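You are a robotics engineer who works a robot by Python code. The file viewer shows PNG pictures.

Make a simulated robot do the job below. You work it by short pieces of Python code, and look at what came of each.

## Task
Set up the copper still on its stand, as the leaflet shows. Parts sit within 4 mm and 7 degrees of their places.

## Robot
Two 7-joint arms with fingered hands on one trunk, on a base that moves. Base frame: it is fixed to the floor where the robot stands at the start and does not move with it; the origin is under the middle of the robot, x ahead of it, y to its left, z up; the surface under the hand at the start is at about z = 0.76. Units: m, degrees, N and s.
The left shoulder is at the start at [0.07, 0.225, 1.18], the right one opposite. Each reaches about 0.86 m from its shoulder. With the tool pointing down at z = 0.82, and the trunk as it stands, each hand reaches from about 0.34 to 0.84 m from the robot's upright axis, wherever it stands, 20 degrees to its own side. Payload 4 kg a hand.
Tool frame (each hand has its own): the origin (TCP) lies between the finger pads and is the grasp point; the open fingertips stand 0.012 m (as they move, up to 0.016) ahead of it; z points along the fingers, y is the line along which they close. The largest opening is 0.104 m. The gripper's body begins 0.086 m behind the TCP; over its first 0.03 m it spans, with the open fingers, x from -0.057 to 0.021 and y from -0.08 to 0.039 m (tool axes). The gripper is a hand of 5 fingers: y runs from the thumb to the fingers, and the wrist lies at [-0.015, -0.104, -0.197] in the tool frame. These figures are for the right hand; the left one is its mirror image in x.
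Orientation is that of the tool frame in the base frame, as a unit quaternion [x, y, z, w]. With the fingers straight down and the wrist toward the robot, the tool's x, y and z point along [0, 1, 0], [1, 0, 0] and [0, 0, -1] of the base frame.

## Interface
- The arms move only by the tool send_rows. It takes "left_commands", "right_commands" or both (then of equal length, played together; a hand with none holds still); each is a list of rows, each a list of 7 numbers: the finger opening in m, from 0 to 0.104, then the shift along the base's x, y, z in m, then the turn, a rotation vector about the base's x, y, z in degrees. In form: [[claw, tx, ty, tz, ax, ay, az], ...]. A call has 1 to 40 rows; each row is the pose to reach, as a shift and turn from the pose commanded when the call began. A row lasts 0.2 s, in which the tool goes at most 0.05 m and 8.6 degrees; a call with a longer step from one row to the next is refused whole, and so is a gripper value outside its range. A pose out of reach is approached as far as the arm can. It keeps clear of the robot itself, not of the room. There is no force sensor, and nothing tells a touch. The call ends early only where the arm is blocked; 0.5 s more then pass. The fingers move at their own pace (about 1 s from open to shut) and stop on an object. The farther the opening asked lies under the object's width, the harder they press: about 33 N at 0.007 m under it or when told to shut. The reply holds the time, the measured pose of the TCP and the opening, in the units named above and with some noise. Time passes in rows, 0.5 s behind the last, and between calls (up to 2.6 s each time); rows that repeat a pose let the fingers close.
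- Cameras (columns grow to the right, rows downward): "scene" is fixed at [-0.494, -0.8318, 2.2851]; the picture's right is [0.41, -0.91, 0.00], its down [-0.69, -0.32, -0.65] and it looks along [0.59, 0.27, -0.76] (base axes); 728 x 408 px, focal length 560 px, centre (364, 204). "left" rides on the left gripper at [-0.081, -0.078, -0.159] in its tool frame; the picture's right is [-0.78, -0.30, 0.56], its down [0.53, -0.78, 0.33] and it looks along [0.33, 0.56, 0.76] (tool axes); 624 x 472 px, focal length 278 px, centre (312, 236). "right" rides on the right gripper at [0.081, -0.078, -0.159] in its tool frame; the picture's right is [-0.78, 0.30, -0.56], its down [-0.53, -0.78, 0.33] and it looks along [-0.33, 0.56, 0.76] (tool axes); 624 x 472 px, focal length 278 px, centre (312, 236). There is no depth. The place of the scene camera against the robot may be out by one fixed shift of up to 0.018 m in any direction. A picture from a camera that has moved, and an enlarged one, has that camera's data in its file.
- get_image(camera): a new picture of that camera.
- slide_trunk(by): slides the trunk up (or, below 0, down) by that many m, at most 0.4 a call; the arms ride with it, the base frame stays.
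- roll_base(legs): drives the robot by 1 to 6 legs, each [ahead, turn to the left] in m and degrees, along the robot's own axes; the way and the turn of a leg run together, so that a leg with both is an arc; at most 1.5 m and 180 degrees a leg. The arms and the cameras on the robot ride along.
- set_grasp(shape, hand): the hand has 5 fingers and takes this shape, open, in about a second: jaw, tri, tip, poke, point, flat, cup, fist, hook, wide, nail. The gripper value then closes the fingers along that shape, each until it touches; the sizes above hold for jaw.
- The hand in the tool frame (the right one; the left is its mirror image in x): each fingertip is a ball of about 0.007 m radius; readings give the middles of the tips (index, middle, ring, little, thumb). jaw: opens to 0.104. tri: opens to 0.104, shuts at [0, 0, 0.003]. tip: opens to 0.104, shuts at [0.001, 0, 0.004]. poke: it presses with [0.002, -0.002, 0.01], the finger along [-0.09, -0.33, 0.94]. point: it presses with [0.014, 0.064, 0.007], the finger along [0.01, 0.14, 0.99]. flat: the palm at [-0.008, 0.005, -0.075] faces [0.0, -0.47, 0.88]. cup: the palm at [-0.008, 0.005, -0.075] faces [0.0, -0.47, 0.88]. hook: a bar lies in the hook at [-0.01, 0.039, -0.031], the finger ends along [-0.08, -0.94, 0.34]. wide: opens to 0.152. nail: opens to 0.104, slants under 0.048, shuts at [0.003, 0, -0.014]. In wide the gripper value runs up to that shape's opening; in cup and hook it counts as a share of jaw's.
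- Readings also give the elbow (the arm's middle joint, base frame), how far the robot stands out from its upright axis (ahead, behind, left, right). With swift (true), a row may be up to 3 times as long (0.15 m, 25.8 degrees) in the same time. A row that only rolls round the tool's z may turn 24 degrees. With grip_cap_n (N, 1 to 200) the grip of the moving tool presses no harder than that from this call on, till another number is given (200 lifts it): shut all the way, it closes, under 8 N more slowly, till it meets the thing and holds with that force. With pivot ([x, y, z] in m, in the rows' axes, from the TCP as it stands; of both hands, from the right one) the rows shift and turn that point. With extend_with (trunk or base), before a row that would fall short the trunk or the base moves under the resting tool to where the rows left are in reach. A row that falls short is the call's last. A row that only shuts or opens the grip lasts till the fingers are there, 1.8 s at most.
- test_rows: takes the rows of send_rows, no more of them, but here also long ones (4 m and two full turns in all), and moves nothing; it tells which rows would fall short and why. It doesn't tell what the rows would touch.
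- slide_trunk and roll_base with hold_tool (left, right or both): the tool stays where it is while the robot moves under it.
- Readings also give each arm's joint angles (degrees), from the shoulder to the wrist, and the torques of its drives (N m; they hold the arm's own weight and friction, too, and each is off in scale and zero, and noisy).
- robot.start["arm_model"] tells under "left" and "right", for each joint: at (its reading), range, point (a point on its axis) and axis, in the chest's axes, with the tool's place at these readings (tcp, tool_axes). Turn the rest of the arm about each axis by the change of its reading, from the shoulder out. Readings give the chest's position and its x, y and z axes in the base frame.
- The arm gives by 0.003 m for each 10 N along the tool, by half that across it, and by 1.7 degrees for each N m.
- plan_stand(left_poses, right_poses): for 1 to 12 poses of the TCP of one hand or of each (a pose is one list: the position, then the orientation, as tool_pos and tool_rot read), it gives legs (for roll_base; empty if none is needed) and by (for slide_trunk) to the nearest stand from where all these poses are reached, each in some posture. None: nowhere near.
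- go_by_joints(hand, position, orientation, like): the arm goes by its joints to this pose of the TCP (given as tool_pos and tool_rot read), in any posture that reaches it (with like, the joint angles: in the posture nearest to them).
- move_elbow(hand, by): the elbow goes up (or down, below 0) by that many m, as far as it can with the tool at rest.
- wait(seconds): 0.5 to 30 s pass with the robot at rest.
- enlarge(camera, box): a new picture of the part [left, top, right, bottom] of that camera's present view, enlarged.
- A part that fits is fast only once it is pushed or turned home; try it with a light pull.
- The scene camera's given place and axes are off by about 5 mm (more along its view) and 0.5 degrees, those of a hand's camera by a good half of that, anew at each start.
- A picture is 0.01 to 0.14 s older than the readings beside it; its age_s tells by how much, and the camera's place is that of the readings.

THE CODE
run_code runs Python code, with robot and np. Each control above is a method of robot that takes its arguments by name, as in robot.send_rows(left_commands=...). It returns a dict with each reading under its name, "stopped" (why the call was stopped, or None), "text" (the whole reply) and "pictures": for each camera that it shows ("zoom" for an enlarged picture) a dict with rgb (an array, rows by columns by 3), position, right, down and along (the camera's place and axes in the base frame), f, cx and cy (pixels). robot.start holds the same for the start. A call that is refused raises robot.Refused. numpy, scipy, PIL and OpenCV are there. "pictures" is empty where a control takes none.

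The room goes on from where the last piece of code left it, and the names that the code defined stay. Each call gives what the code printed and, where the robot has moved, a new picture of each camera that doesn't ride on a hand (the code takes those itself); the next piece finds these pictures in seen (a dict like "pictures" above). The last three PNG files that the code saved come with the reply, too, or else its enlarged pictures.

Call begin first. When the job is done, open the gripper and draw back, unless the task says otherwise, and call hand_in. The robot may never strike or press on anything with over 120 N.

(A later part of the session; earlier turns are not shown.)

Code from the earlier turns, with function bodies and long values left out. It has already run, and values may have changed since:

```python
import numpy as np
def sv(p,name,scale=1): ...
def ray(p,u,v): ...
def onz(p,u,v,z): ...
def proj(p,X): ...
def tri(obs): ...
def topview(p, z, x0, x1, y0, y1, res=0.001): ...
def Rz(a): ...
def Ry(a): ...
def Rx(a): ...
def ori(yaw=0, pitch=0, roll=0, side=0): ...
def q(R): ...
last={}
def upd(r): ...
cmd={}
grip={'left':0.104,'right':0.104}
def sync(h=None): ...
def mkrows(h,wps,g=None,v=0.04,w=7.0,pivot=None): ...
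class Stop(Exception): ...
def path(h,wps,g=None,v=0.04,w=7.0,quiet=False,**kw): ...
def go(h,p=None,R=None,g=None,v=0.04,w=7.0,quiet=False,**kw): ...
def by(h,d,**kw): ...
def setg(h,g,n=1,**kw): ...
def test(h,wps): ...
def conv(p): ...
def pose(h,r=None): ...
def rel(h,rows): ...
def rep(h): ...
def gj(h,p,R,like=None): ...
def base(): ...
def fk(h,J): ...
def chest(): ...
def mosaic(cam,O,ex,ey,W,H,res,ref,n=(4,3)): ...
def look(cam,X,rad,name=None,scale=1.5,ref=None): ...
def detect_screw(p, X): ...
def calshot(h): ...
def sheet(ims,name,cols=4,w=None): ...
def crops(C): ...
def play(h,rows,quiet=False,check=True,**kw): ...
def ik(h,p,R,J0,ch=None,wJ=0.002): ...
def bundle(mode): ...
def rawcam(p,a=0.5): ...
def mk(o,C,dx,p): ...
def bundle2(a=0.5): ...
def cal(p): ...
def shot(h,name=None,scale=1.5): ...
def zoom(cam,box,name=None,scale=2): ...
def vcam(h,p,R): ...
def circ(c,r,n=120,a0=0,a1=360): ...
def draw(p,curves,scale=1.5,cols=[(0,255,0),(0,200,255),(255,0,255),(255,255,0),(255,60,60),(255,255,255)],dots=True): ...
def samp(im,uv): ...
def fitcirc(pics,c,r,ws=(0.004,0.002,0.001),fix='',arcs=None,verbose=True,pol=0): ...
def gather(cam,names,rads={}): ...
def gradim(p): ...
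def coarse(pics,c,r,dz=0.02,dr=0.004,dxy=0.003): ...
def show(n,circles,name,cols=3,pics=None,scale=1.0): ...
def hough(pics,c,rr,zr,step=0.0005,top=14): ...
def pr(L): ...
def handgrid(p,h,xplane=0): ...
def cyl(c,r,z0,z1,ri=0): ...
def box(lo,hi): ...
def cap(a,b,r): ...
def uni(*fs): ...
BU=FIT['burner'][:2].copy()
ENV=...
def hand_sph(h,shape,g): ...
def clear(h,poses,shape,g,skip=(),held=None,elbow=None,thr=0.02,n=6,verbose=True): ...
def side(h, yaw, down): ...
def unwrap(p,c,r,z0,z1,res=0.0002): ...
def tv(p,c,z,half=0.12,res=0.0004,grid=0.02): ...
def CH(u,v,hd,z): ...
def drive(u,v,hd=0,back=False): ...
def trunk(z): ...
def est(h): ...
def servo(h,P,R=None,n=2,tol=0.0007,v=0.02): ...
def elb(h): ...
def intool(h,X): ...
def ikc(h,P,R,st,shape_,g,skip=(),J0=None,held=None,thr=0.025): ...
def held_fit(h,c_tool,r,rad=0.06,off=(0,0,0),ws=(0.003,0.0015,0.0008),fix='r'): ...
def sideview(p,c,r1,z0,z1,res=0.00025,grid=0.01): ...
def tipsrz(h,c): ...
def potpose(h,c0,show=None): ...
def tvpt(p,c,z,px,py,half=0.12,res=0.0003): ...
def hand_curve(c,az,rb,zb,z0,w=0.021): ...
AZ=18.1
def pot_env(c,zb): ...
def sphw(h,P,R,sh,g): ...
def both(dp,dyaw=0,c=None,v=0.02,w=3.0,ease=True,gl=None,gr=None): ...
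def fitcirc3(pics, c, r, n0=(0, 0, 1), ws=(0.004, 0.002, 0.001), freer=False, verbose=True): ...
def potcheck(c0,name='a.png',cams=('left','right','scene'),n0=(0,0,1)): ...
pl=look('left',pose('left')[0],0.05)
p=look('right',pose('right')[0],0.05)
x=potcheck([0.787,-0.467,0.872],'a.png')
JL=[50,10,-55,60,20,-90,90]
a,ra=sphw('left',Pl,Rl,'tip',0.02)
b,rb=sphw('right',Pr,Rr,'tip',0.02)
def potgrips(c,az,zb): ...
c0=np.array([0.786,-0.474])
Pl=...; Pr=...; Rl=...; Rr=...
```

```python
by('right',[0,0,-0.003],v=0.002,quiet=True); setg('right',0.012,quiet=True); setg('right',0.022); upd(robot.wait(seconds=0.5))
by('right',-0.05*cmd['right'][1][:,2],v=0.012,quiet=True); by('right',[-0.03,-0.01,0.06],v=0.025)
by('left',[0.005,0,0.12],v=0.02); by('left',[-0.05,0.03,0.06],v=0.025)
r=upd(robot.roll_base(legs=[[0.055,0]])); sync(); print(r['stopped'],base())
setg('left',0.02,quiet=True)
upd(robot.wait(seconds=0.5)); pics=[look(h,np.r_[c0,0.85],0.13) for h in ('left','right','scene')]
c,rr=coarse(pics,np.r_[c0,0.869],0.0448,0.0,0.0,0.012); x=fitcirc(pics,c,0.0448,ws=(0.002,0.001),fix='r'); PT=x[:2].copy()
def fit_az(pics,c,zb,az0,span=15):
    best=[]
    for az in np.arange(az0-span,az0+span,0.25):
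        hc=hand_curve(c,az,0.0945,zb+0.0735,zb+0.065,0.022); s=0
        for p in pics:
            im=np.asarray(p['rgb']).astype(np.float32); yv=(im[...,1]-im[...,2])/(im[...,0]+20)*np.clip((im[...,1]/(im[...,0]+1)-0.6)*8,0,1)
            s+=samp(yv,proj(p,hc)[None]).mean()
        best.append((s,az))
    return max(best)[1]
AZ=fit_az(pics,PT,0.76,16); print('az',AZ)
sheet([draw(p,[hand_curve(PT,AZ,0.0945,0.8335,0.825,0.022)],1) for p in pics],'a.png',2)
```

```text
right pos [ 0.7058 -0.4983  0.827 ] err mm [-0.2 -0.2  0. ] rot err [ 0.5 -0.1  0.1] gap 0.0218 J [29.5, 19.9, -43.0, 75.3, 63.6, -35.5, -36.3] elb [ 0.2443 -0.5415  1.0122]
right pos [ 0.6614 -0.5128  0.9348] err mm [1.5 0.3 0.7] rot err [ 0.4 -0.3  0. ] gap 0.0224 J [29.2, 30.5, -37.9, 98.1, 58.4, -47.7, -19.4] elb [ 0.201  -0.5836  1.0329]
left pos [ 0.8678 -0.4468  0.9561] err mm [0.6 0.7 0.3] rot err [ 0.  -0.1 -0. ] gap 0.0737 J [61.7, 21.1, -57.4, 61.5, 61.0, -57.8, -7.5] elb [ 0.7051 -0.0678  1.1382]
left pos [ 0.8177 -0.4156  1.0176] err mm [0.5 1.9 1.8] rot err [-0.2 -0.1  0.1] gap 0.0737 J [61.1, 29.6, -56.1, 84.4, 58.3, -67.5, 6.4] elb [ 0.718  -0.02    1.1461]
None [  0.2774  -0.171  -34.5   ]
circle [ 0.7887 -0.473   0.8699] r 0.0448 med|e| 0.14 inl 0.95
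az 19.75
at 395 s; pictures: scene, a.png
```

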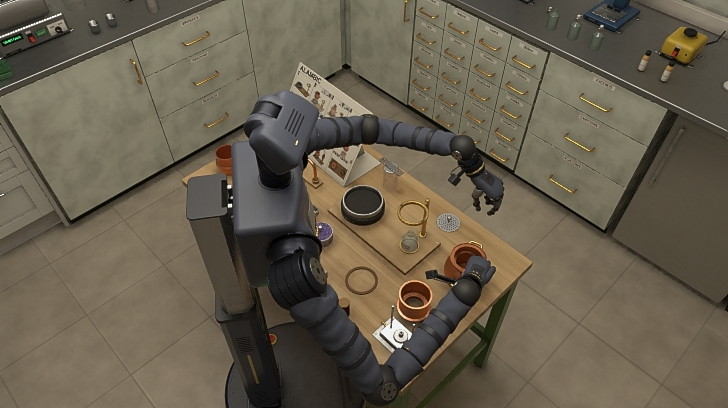

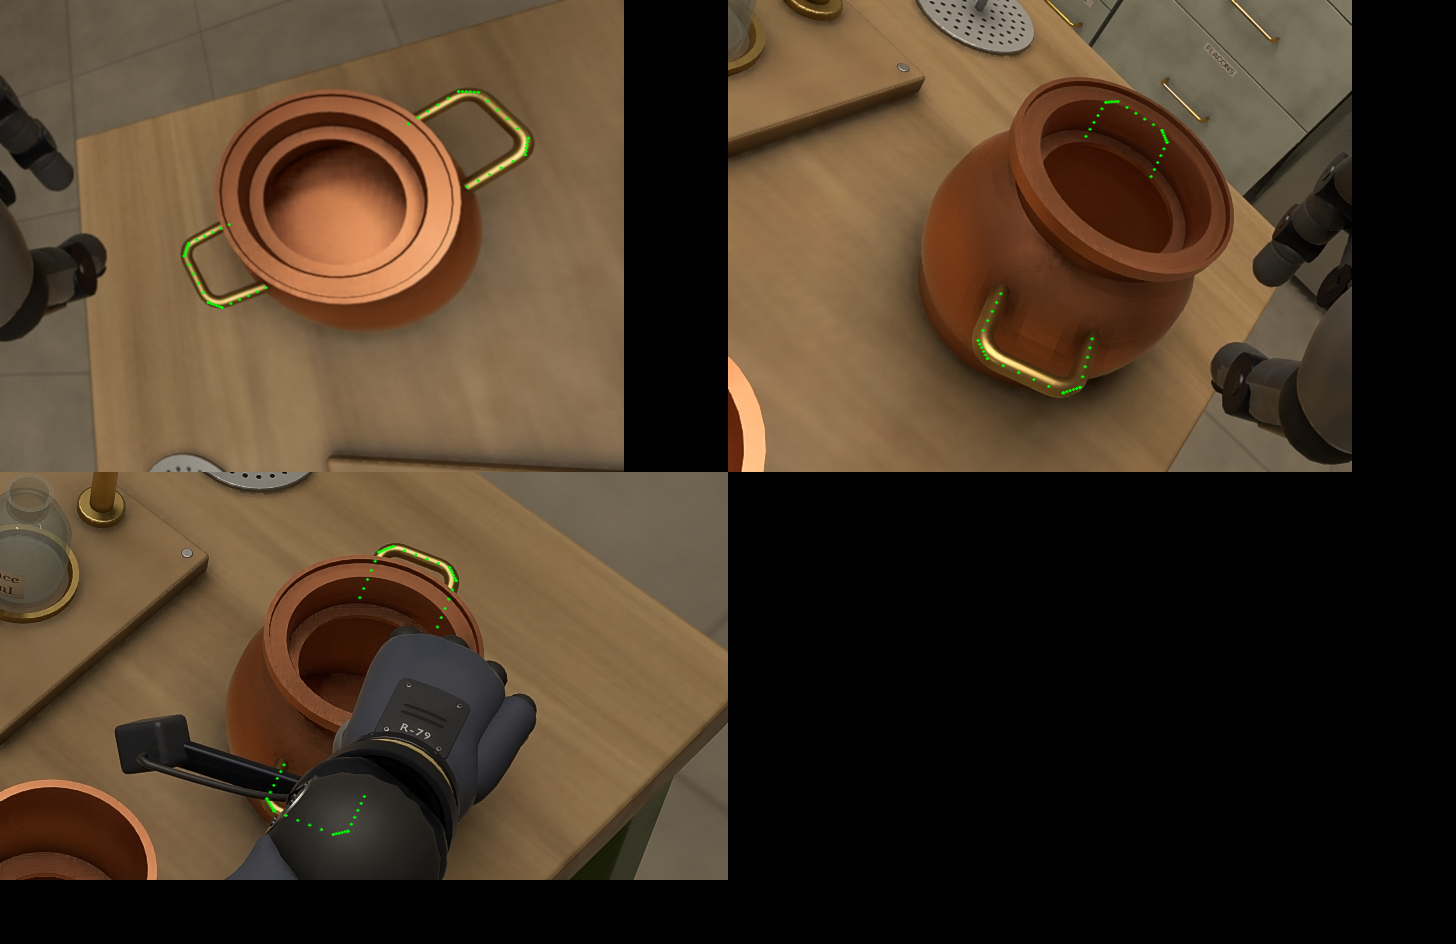

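```python
def potgrips(c,az,zb):
    d=zb-0.76; Q=Rz(az); c3=np.r_[c[:2],0]
    Rr=ori(az,20); Pr=c3+Q@[-0.0945,0,0.8335+d]+Rr@[0,0.0005,0.003]
    Rl=ori(az,-15); Pl=c3+Q@[0.0945,0,0.8335+d]+Rl@[0,0.002,0.003]
    return (Pl,Rl),(Pr,Rr)
ENV['pot']=pot_env(PT,0.76)
(Pl,Rl),(Pr,Rr)=potgrips(PT,AZ,0.76)
by('right',[-0.04,-0.015,0.0],v=0.025)
W=[(Pl+[0,0,0.12],ori(-25,-8)),(Pl-0.07*Rl[:,2],Rl)]
clear('left',[cmd['left']]+W+[(Pl,Rl)],'tip',0.02,elbow=elb('left'),thr=0.04)
path('left',W,v=0.025,w=6)
# virtual test: path given in world with base heading/trunk changes mapped into the present stance
b0=base(); z0=chest()[0][2]
def virt(P,R,hd,cz):
    Q=Rz(b0[2]-hd); c=np.r_[b0[:2],0]; return c+Q@(P-c)+[0,0,z0-cz],Q@R
def vtest(seq):
    out={'left':[],'right':[]}
    for c,az,zb,hd,cz in seq:
        g=potgrips(c,az,zb)
        for h,(P,R) in zip(('left','right'),g): out[h].append((grip[h],)+virt(P,R,hd,cz))
    print(robot.test_rows(left_commands=rel('left',out['left']),right_commands=rel('right',out['right']))['text'])
def rotb(c,a): return b0[:2]+(Rz(a)@np.r_[c-b0[:2],0])[:2]
c1=b0[:2]+(PT-b0[:2])*np.linalg.norm(BU-b0[:2])/np.linalg.norm(PT-b0[:2])
dA=np.degrees(np.arctan2(*(BU-b0[:2])[::-1])-np.arctan2(*(PT-b0[:2])[::-1])); print('dA',dA,c1)
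seq=[(PT,AZ,0.76,b0[2],z0),(PT,AZ,0.825,b0[2],z0),(c1,AZ,0.99,b0[2],1.44),(BU,AZ+dA,0.99,b0[2]+dA,1.44),(BU,AZ+dA,0.86,b0[2]+dA,1.44),(BU,90,0.84,b0[2]+dA,1.44),(BU,90,0.8175,b0[2]+dA,1.44)]
vtest(seq)
```

```text
right pos [ 0.6668 -0.561   0.9327] err mm [-0.2 -1.2 -0.4] rot err [-0.3  0.   0. ] gap 0.0224 J [24.7, 37.0, -35.5, 103.0, 62.7, -46.2, -21.4] elb [ 0.2056 -0.6252  1.0413]
clear: pot 6mm @1.00 [ -2 -35 -41]
left pos [ 0.8952 -0.4339  0.8987] err mm [-0.7  0.7  1. ] rot err [0.  0.  0.1] gap 0.0202 J [57.2, 9.4, -53.0, 55.8, 24.7, -92.6, 87.0] elb [ 0.7149 -0.15    1.1129]
dA 45.31962296168095 [ 0.6933 -0.4167]
every row is in reach
left fingertips at the last pose, as now bent (base frame): [[0.596, -0.596, 0.719], [0.586, -0.59, 0.774], [0.579, -0.575, 0.782], [0.575, -0.565, 0.789], [0.565, -0.608, 0.729]]
right fingertips at the last pose, as now bent (base frame): [[0.426, -0.669, 0.729], [0.394, -0.692, 0.77], [0.395, -0.709, 0.777], [0.397, -0.721, 0.783], [0.393, -0.683, 0.718]]
at 400 s; pictures: scene
```

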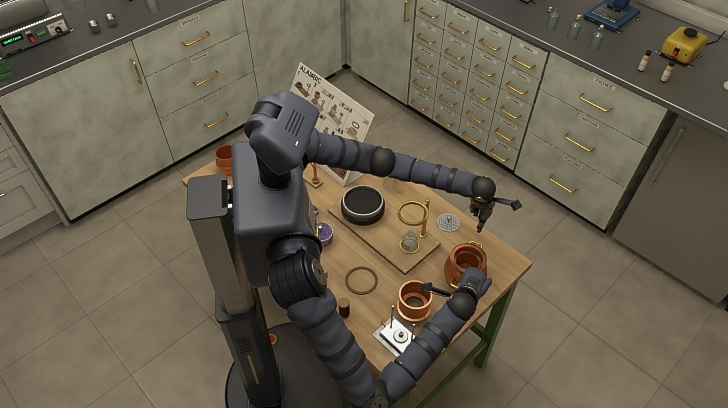

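```python
seqw=[(PT,AZ,0.76),(PT,AZ,0.985),(c1,AZ,0.99)]+[(rotb(c1,a),AZ+a,0.99) for a in np.linspace(0,dA,6)]+[(BU,AZ+dA,0.86),(BU,90,0.84),(BU,90,0.8175)]
for k,h in enumerate(('left','right')): clear(h,[potgrips(*s)[k] for s in seqw],'tip',0.005,skip=['pot'],thr=0.035)
path('right',[(Pr-0.06*Rr[:,2],Rr),(Pr-0.03*Rr[:,2],Rr)],v=0.02); servo('right',Pr-0.03*Rr[:,2],Rr)
go('left',Pl-0.03*Rl[:,2],v=0.015); servo('left',Pl-0.03*Rl[:,2],Rl)
by('right',0.03*Rr[:,2],v=0.008,quiet=True); servo('right',Pr,Rr,n=1)
by('left',0.03*Rl[:,2],v=0.008); servo('left',Pl,Rl,n=1)
hc=hand_curve(PT,AZ,0.0945,0.8335,0.825,0.022)
pl=look('left',Pl,0.05); p=look('right',Pr,0.05); sheet([draw(pl,[hc,Pl],1.2),draw(p,[hc,Pr],1.2)],'a.png',2); look('scene',np.r_[PT,0.85],0.13,'b.png',2);
```

```text
clear: leaflet 25mm @0.88 [ -6  37 -34]
clear: ring 8mm @1.00 [ -15  -35 -120], post 21mm @1.00 [ -15  -72 -154]
right pos [ 0.6913 -0.5095  0.8593] err mm [-0.3 -1.6  0.3] rot err [-0.1 -0.2  0. ] gap 0.0224 J [22.3, 28.3, -41.7, 94.1, 56.8, -38.8, -25.9] elb [ 0.2298 -0.5882  1.0117]
servo err mm [-0.3  0.5 -1. ] rot [0.1 0.3 0. ]
left pos [ 0.8847 -0.4382  0.8601] err mm [-1.4 -0.1  1. ] rot err [ 0.1  0.1 -0.1] gap 0.0202 J [54.8, 7.3, -53.8, 51.9, 22.7, -88.1, 88.0] elb [ 0.7018 -0.1595  1.0983]
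servo err mm [0.2 0.8 1.4] rot [ 0.   0.1 -0.1]
servo err mm [ 0.4  1.  -1.2] rot [0.1 0.3 0. ]
left pos [ 0.8786 -0.4403  0.8309] err mm [-1.2  1.3  2.8] rot err [ 0.1  0.4 -0.2] gap 0.0202 J [53.8, 5.8, -56.0, 47.7, 22.8, -83.7, 89.3] elb [ 0.6943 -0.1635  1.093 ]
servo err mm [-1.3  0.   0.1] rot [-0.3 -0.3  0.4]
at 411 s; pictures: scene, a.png, b.png
```

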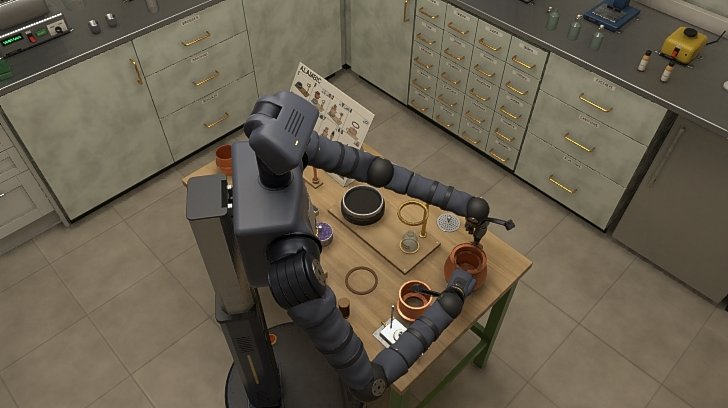

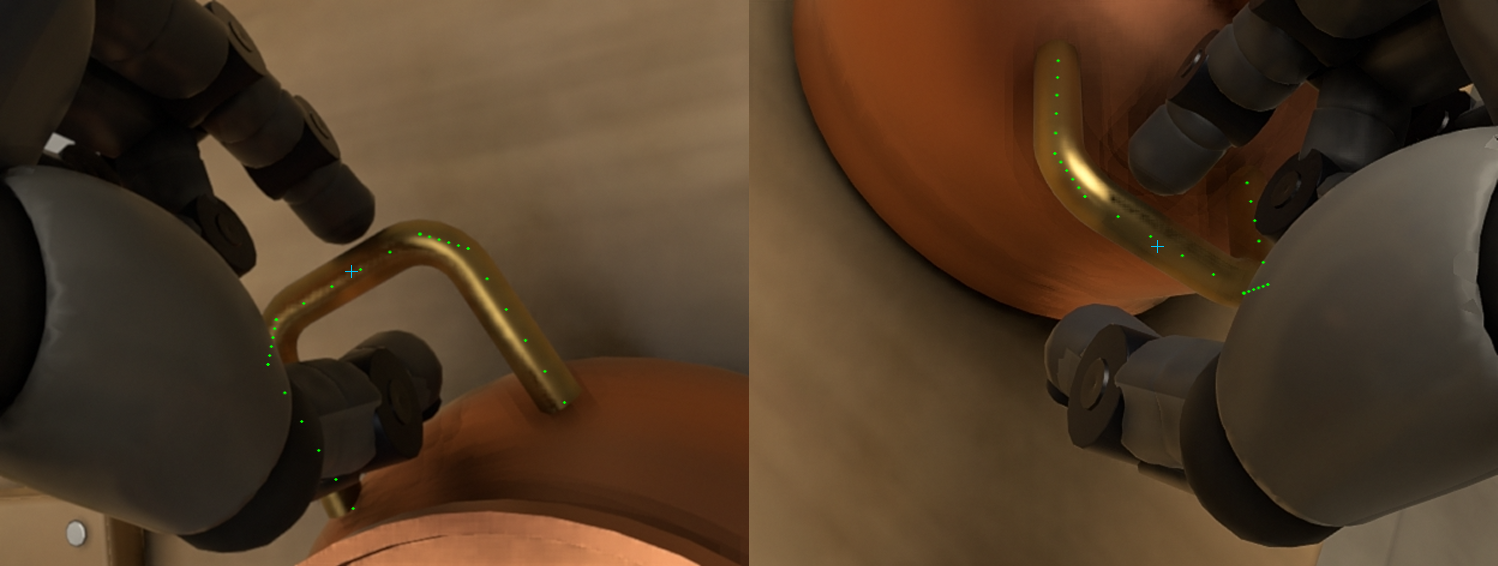

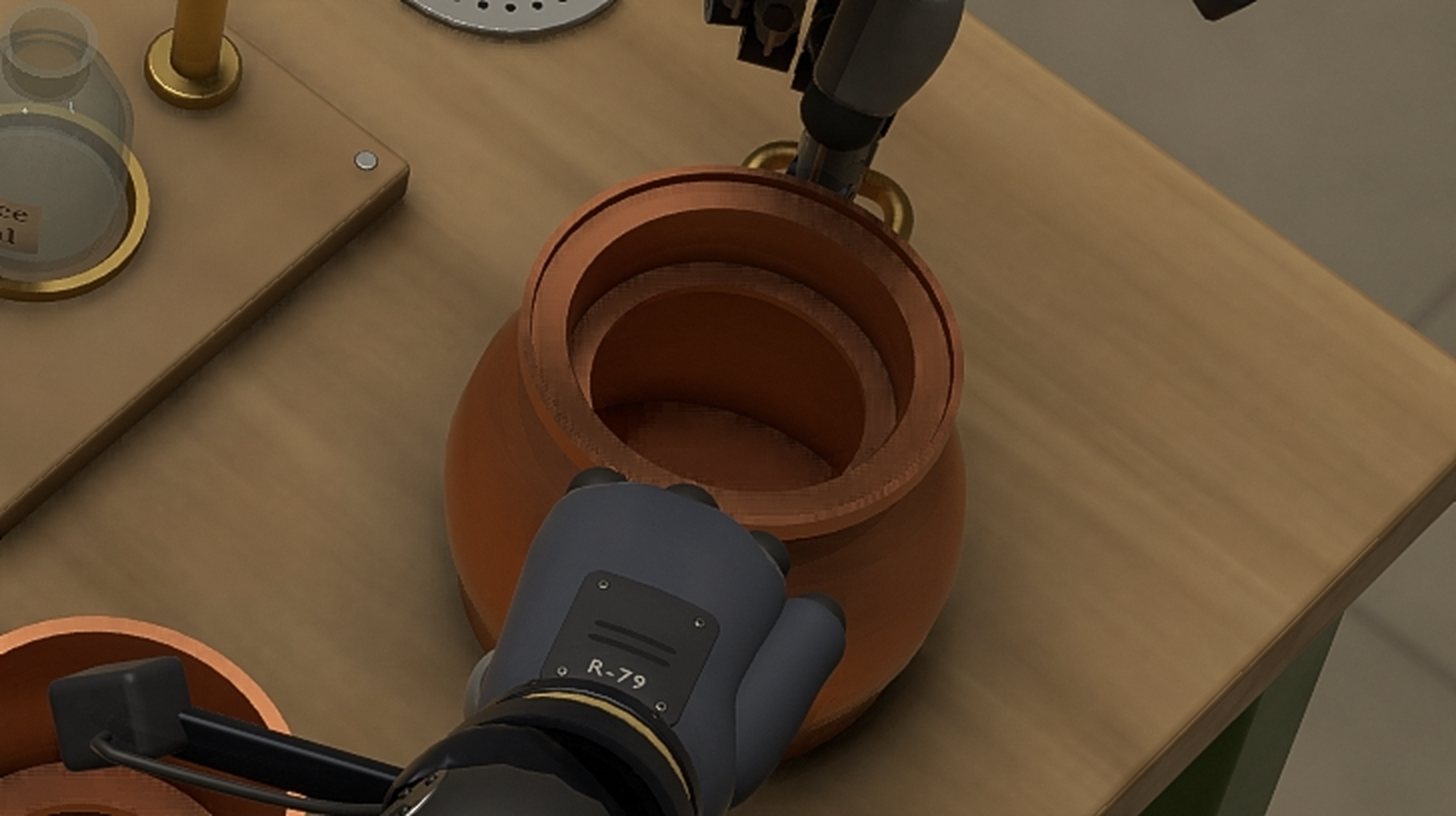

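```python
r=upd(robot.send_rows(left_commands=[[0.0,0,0,0,0,0,0]]*5,right_commands=[[0.0,0,0,0,0,0,0]]*5,grip_cap_n=15)); grip['left']=grip['right']=0.0
upd(robot.wait(seconds=1.5)); print(last['left_finger_gap'],last['left_fingertips'],last['right_finger_gap'],last['right_fingertips'])
both([0,0,0.018],v=0.003); upd(robot.wait(seconds=1.5))
x=potcheck(np.r_[PT,0.89],'a.png'); print(intool('left',x[:3]), intool('right',x[:3]))
both([0,0,0.0],10,x[:3],w=2.5); both([0,0,0],-10,x[:3],w=2.5); upd(robot.wait(seconds=3)); print(last['left_finger_gap'],last['left_fingertips'],last['right_finger_gap'],last['right_fingertips'])
x=potcheck(x[:3],'b.png'); print(intool('left',x[:3]), intool('right',x[:3]))
pl=look('left',pose('left')[0],0.04); p=look('right',pose('right')[0],0.04); sheet([pl['rgb'],p['rgb']],'c.png',2)
```

```text
0.003 [[-0.0051, 0.0012, 0.0018], [0.0092, -0.0028, -0.0592], [0.0257, -0.004, -0.0661], [0.0366, -0.0061, -0.0702], [-0.0011, -0.0068, 0.0013]] 0.0003 [[0.0032, 0.0034, 0.0042], [-0.0091, -0.0037, -0.058], [-0.025, -0.0049, -0.0655], [-0.0371, -0.0059, -0.071], [0.0013, -0.0067, 0.001]]
left pos [ 0.8767 -0.4426  0.846 ] err mm [-1.4 -0.1  0.2] rot err [-0.2  0.3  0.1] gap 0.0013 J [53.9, 6.6, -55.4, 51.3, 22.7, -86.7, 90.2] elb [ 0.6987 -0.1611  1.095 ]
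right pos [ 0.703  -0.5021  0.8471] err mm [ 1.2  1.7 -1.9] rot err [-0.3  0.   0.3] gap 0.0003 J [23.3, 26.2, -43.0, 90.7, 57.2, -37.6, -27.6] elb [ 0.2415 -0.5819  1.0058]
circle3 [ 0.7881 -0.4725  0.8892] tilt deg [ 0.1 -0.3] r 0.0448 med 0.16 inl 0.94
[ 0.0023 -0.1012 -0.0175] [-0.0013  0.0995 -0.0082]
left pos [ 0.8695 -0.4282  0.8467] err mm [-2.1 -0.9  0.9] rot err [-0.   0.2 -0.2] gap 0.0013 J [52.0, 7.5, -53.5, 54.9, 21.1, -92.1, 99.2] elb [ 0.696  -0.154   1.0842]
right pos [ 0.7084 -0.5164  0.8486] err mm [-0.2  1.9 -0.4] rot err [-0.2  0.1 -0. ] gap 0.0003 J [29.3, 26.9, -44.8, 82.6, 77.3, -41.8, -47.9] elb [ 0.2628 -0.6002  1.0212]
left pos [ 0.8759 -0.4418  0.8464] err mm [-2.3  0.6  0.6] rot err [ 0.2  0.2 -0.1] gap 0.0013 J [53.7, 6.3, -54.9, 51.2, 22.0, -86.9, 89.7] elb [ 0.6961 -0.1621  1.092 ]
right pos [ 0.7011 -0.5025  0.8482] err mm [-0.7  1.3 -0.8] rot err [-0.1 -0.2  0.1] gap 0.0003 J [23.6, 26.8, -43.6, 90.8, 57.5, -36.9, -27.0] elb [ 0.243  -0.5867  1.0087]
0.0013 [[-0.0031, 0.0008, 0.0035], [0.0092, -0.0028, -0.0592], [0.0257, -0.004, -0.0661], [0.0366, -0.0061, -0.0702], [-0.0027, -0.0061, 0.0021]] 0.0003 [[0.0032, 0.0034, 0.0042], [-0.0091, -0.0037, -0.058], [-0.025, -0.0049, -0.0655], [-0.0371, -0.0059, -0.071], [0.0017, -0.0061, 0.0014]]
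circle3 [ 0.7884 -0.473   0.8894] tilt deg [ 1.  -0.7] r 0.0448 med 0.16 inl 0.95
[ 0.0008 -0.1011 -0.018 ] [-0.0018  0.0998 -0.0064]
at 425 s; pictures: scene, a.png, b.png, c.png
```

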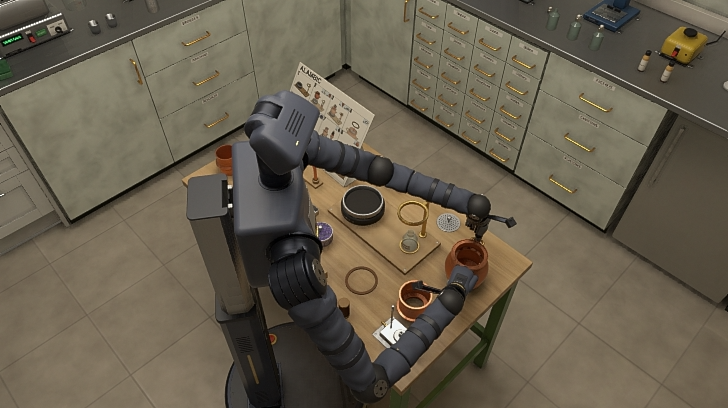

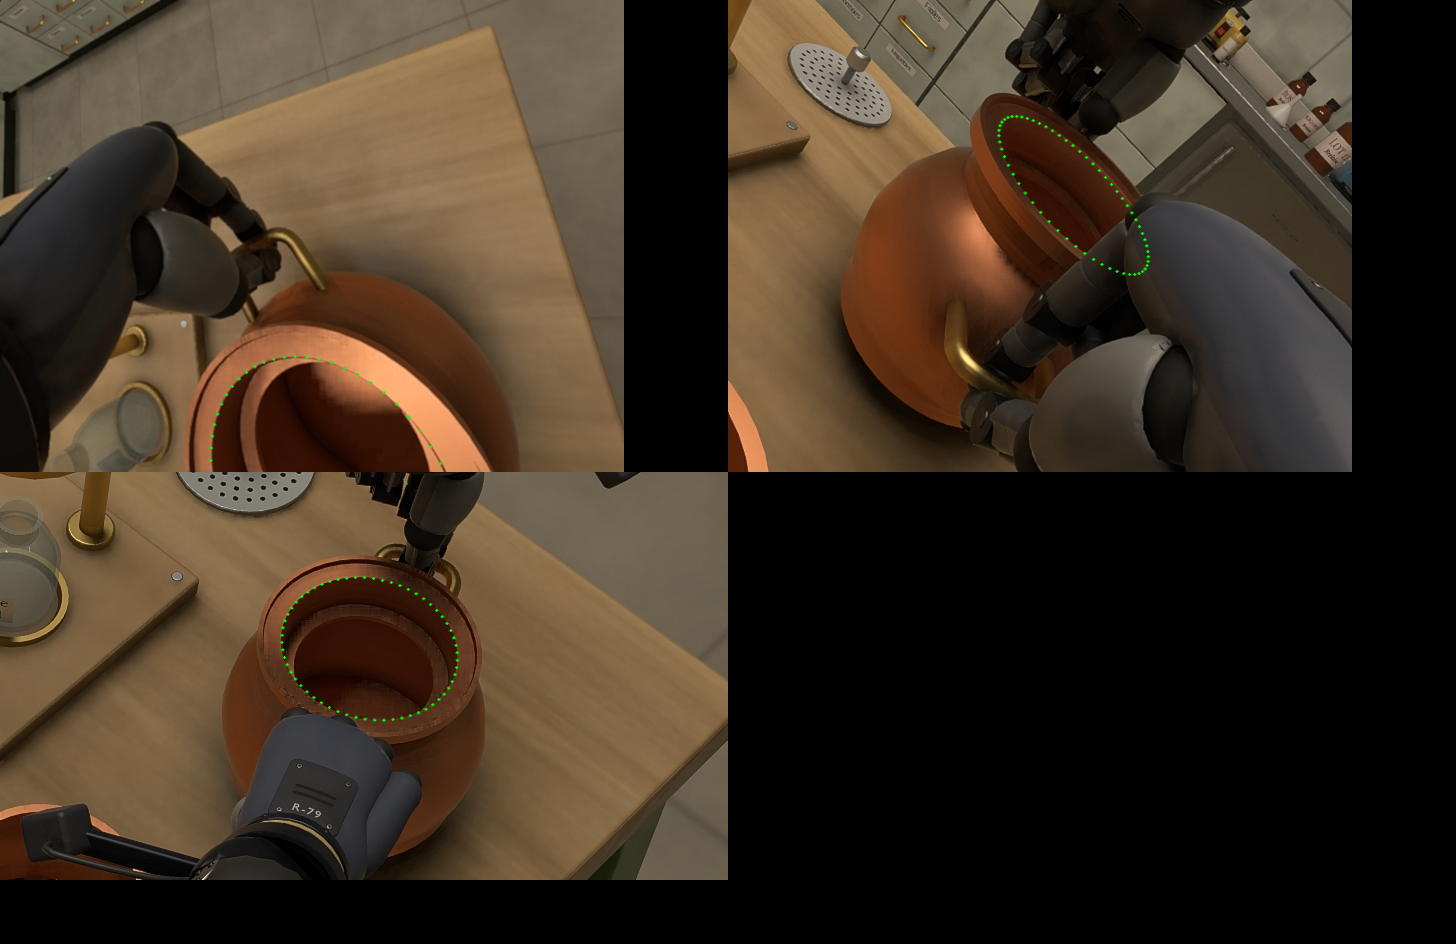

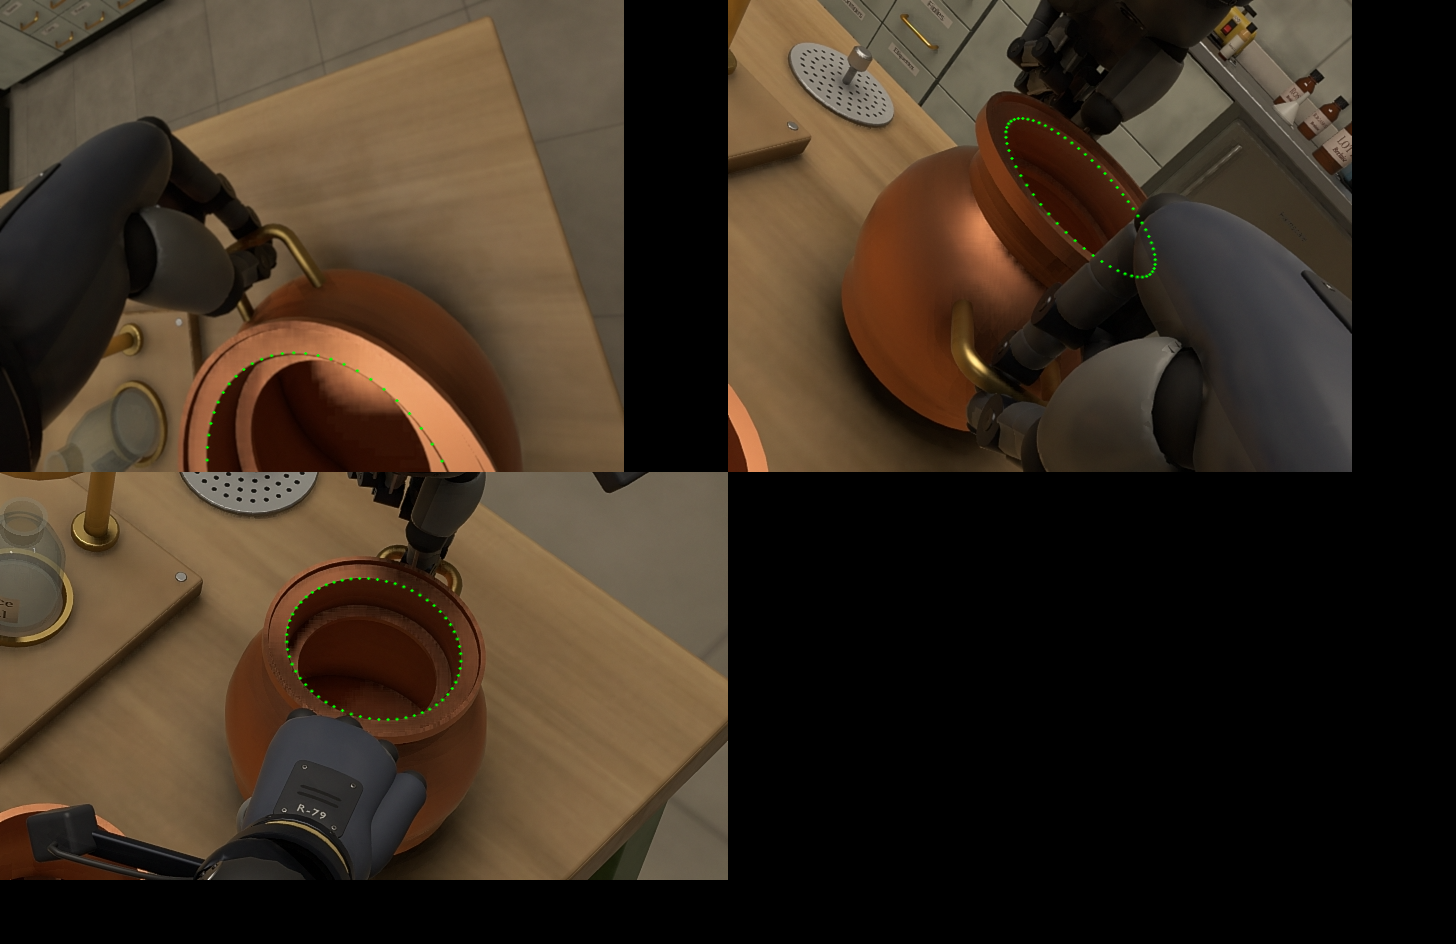

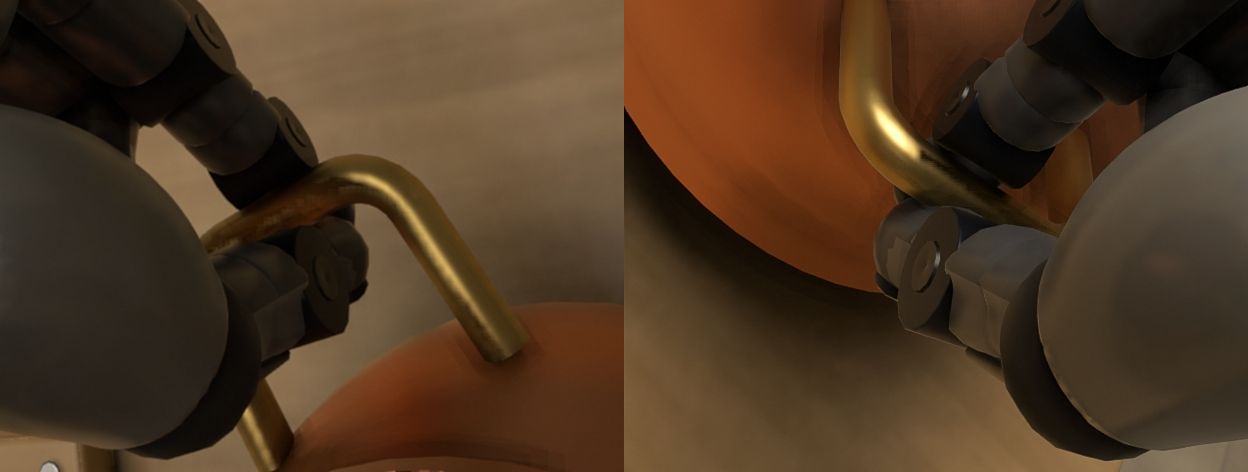

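```python
zt=chest()[0][2]; trunk(1.435); dz=chest()[0][2]-zt
c=x[:3]+[0,0,dz]; x=potcheck(c,'a.png'); print(last['left_finger_gap'],last['right_finger_gap'])
both([0,0,0.99+0.109-x[2]],v=0.012); c=np.r_[x[:2],1.099]
both(np.r_[c1-c[:2],0],v=0.012); upd(robot.wait(seconds=1))
x=potcheck(np.r_[c1,1.099],'b.png'); print(intool('left',x[:3]), intool('right',x[:3]),base())
```

```text
trunk [ 0.2772 -0.1726  1.4336] None
circle3 [ 0.7875 -0.4745  1.0455] tilt deg [ 0.2 -1.6] r 0.0448 med 0.11 inl 0.95
0.0 0.0003
left pos [ 0.8751 -0.4429  1.0536] err mm [ 0.1 -0.4 -0.8] rot err [-0.2 -0.1  0. ] gap 0.0 J [56.4, 8.8, -54.2, 58.7, 24.4, -94.5, 89.8] elb [ 0.7119 -0.1551  1.2648]
right pos [ 0.7021 -0.5044  1.0561] err mm [-0.6 -1.6 -0.6] rot err [0. 0. 0.] gap 0.0003 J [25.9, 28.5, -41.8, 98.3, 54.5, -43.5, -19.2] elb [ 0.2439 -0.5987  1.174 ]
left pos [ 0.7835 -0.3846  1.0541] err mm [ 2.6  0.1 -0.3] rot err [-0.  -0.1  0.1] gap 0.0 J [44.5, 18.2, -54.8, 90.5, 23.6, -108.7, 101.0] elb [ 0.7017 -0.0832  1.2153]
right pos [ 0.6094 -0.4446  1.0587] err mm [0.8 0.3 2. ] rot err [ 0.  -0.  -0.1] gap 0.0003 J [9.7, 35.2, -39.5, 119.4, 40.6, -44.3, -7.9] elb [ 0.1563 -0.5792  1.1622]
circle3 [ 0.6938 -0.4157  1.1018] tilt deg [0.2 0.3] r 0.0448 med 0.11 inl 0.98
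[ 0.0014 -0.104  -0.0223] [-0.0018  0.0984 -0.0099] [  0.2771  -0.1708 -34.5   ]
at 434 s; pictures: scene, a.png, b.png
```

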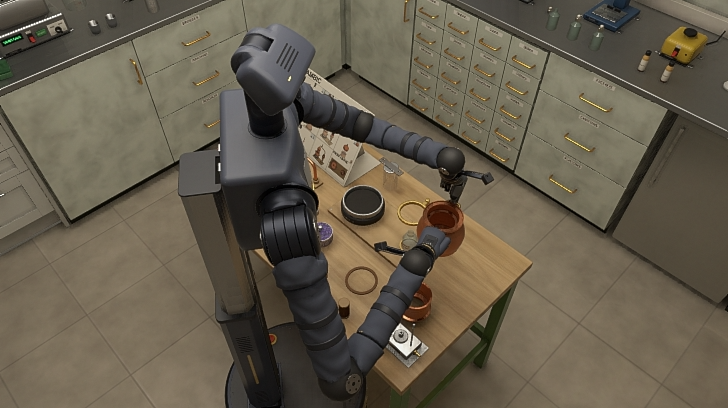

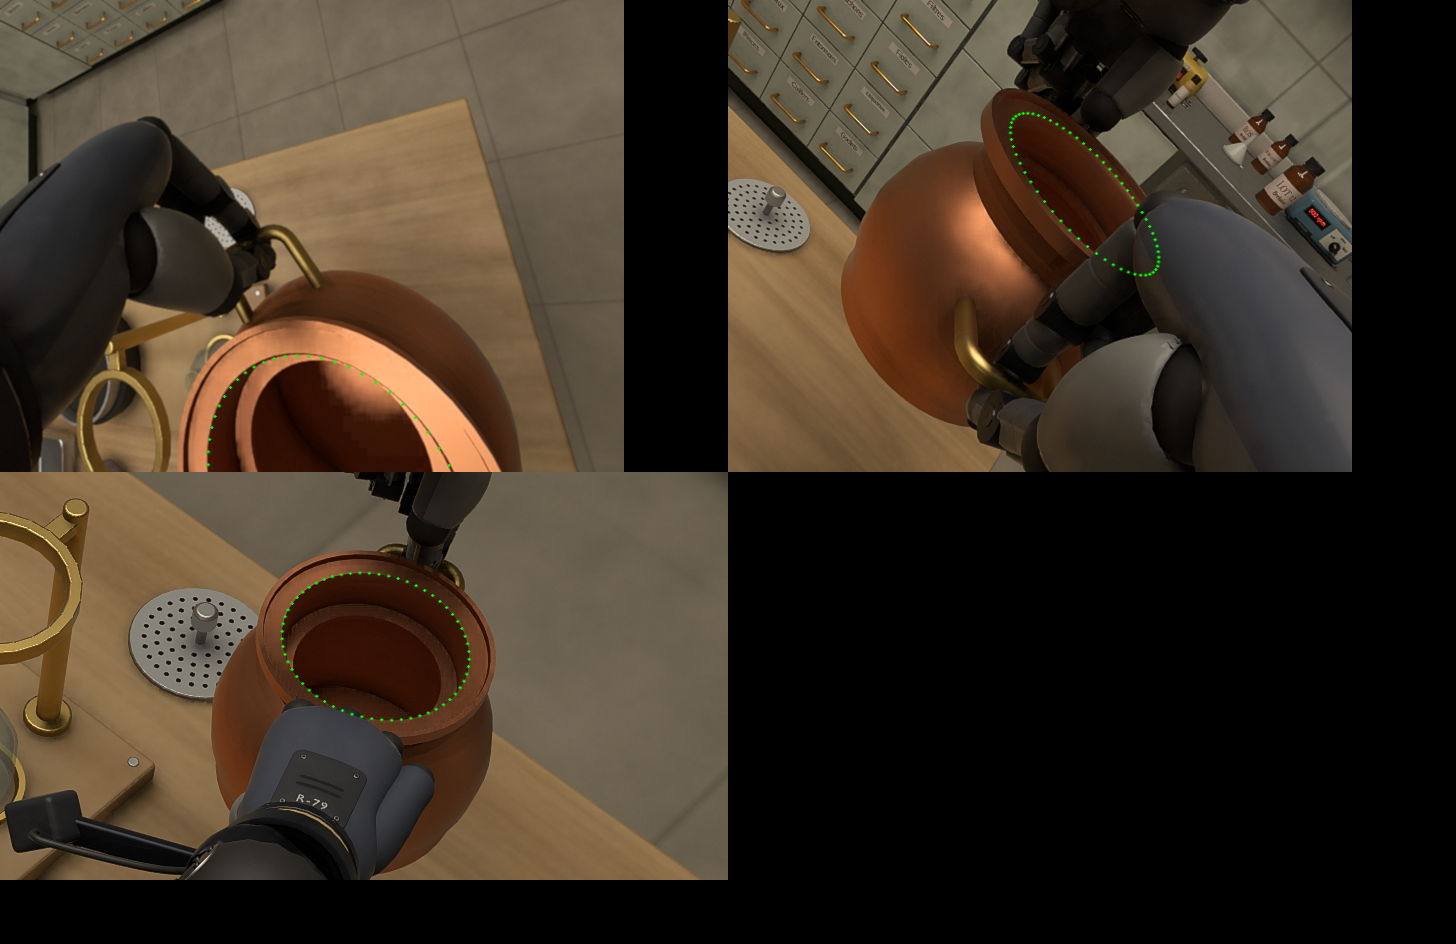

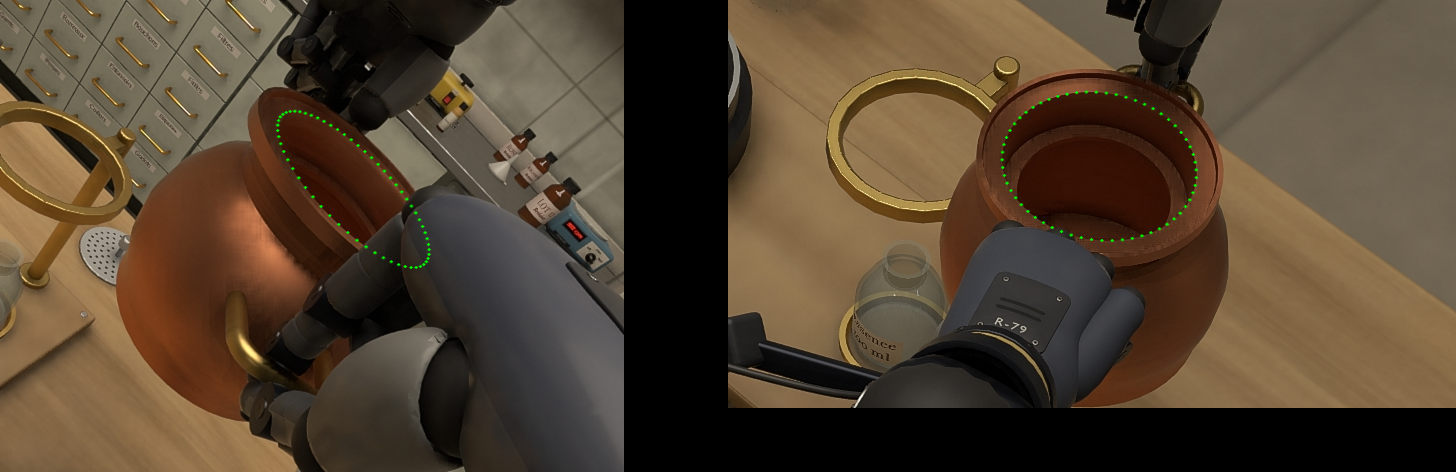

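```python
CR=intool('right',x[:3])
def potnow(name): 
    tp,tR=est('right'); x=potcheck(tp+tR@CR,name); print('in right',intool('right',x[:3]),last['left_finger_gap'],last['right_finger_gap']); return x
r=upd(robot.roll_base(legs=[[0,10]])); sync(); print(r['stopped'],base()); upd(robot.wait(seconds=1)); x=potnow('a.png')
assert abs(x[3])<0.15 and abs(x[4])<0.15
r=upd(robot.roll_base(legs=[[0,17]])); sync(); upd(robot.wait(seconds=1)); print(r['stopped'],base())
b=base(); a=np.degrees(np.arctan2(*(BU-b[:2])[::-1])-np.arctan2(*((est('right')[0]+est('right')[1]@CR)[:2]-b[:2])[::-1])); print(a)
r=upd(robot.roll_base(legs=[[0,float(a)]])); sync(); upd(robot.wait(seconds=1)); print(r['stopped'],base()); x=potnow('b.png')
```

```text
None [  0.2758  -0.1739 -24.3   ]
circle3 [ 0.7299 -0.3378  1.1006] tilt deg [0.1 0.2] r 0.0448 med 0.09 inl 0.97
in right [-0.0023  0.0989 -0.0095] 0.0 0.0003
None [ 0.2755 -0.1703 -7.4   ]
18.263498887067055
None [ 0.2775 -0.1731 11.    ]
circle3 [ 0.7427 -0.0468  1.1004] tilt deg [-1.2  1.3] r 0.0448 med 0.15 inl 0.95
in right [-0.0004  0.0988 -0.0093] 0.0 0.0003
at 442 s; pictures: scene, a.png, b.png
```

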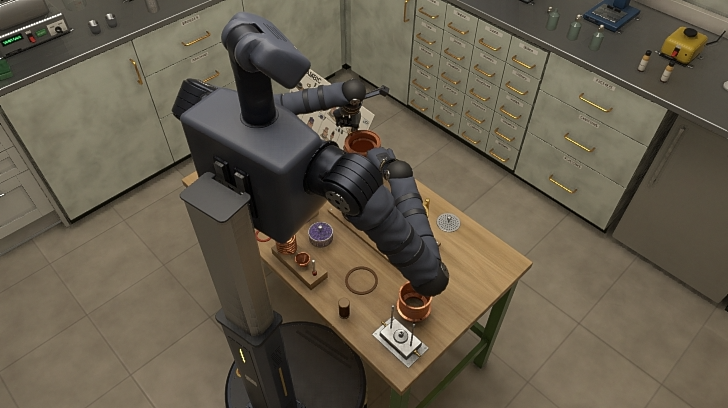

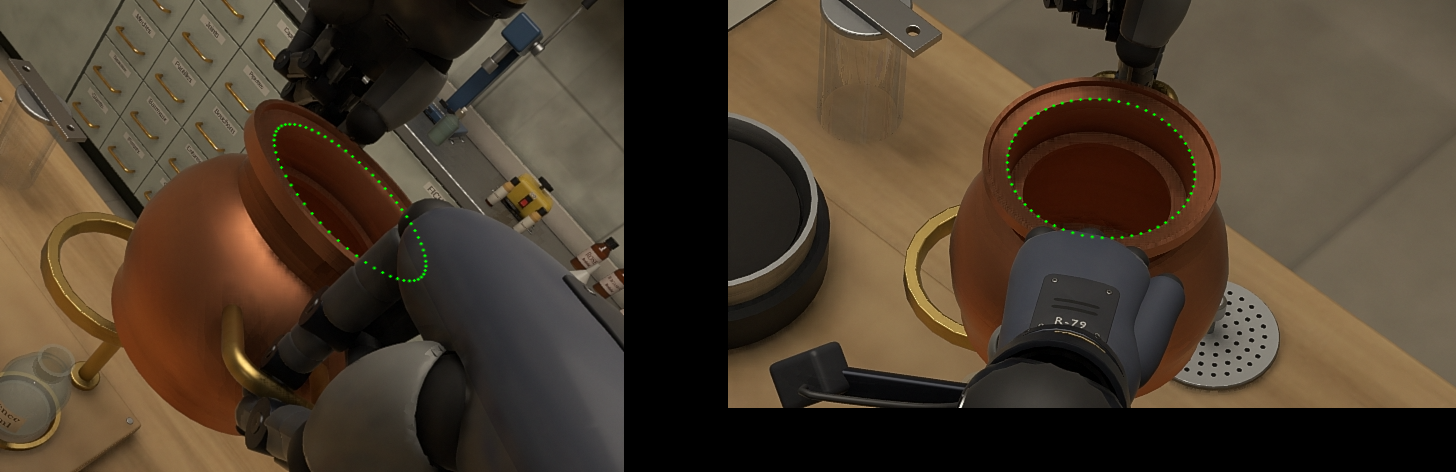

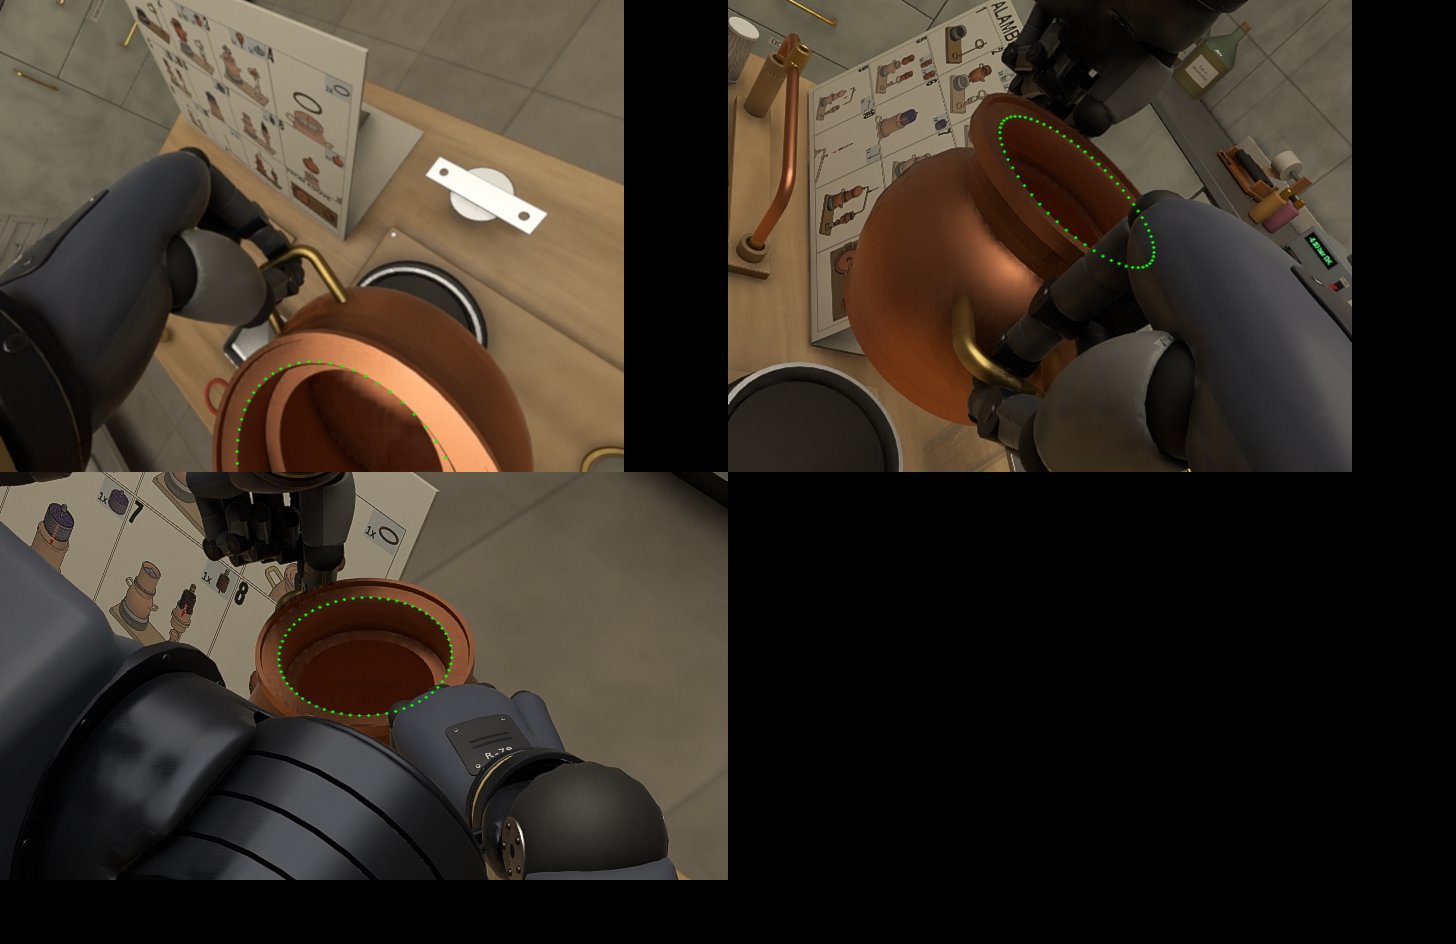

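```python
def yaw_of(h): R=cmd[h][1]; return np.degrees(np.arctan2(-R[0,0],R[1,0]))
print(yaw_of('left'),yaw_of('right'), np.degrees(np.arctan2(*(cmd['left'][0]-cmd['right'][0])[1::-1])))
az=np.degrees(np.arctan2(*(cmd['left'][0]-cmd['right'][0])[1::-1]))
both(np.r_[BU-x[:2],0.969-x[2]],v=0.012)
both([0,0,-0.014],90-az,BU,w=2.0); upd(robot.wait(seconds=1))
x=potnow('a.png')
pics=[look(h,np.r_[BU,0.87],0.13) for h in ('left','right')]
print('az',fit_az(pics,x[:2],x[2]-0.109,90))
sheet([draw(p,[circ(np.r_[BU,0.8295],0.066,60),circ(np.r_[BU,0.8295],0.0695,60),circ(x[:3]-[0,0,0.109],0.06,60),hand_curve(x,90,0.0945,x[2]-0.0355,x[2]-0.044,0.022)],1.2) for p in pics],'b.png',2)
```

```text
65.0910362030311 65.01015769054911 64.42248439870414
left pos [0.7832 0.0352 0.9217] err mm [-1.7  0.3  0.1] rot err [0. 0. 0.] gap 0.0 J [37.3, 14.4, -59.1, 73.1, 16.7, -89.3, 101.9] elb [0.4909 0.1653 1.1803]
right pos [ 0.7064 -0.1301  0.9258] err mm [ 0.7  0.5 -1.6] rot err [0. 0. 0.] gap 0.0003 J [9.5, 32.9, -49.8, 96.9, 47.8, -22.6, -22.3] elb [ 0.4792 -0.5321  1.155 ]
left pos [0.7441 0.0446 0.9074] err mm [-1.1  0.3 -0.2] rot err [ 0.   0.1 -0.3] gap 0.0 J [31.3, 13.4, -53.6, 75.2, 14.0, -98.5, 123.2] elb [0.4658 0.1551 1.1621]
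right pos [ 0.7461 -0.1372  0.9134] err mm [0.8 2.  0. ] rot err [0.1 0.1 0.3] gap 0.0003 J [28.2, 31.1, -58.6, 74.1, 105.8, -40.6, -82.7] elb [ 0.5587 -0.5064  1.1822]
circle3 [ 0.7391 -0.0341  0.9707] tilt deg [-12.3  17.1] r 0.0448 med 0.30 inl 0.82
in right [ 0.0058  0.1163 -0.0182] 0.0 0.0003
az 102.75
at 452 s; pictures: scene, a.png, b.png
```

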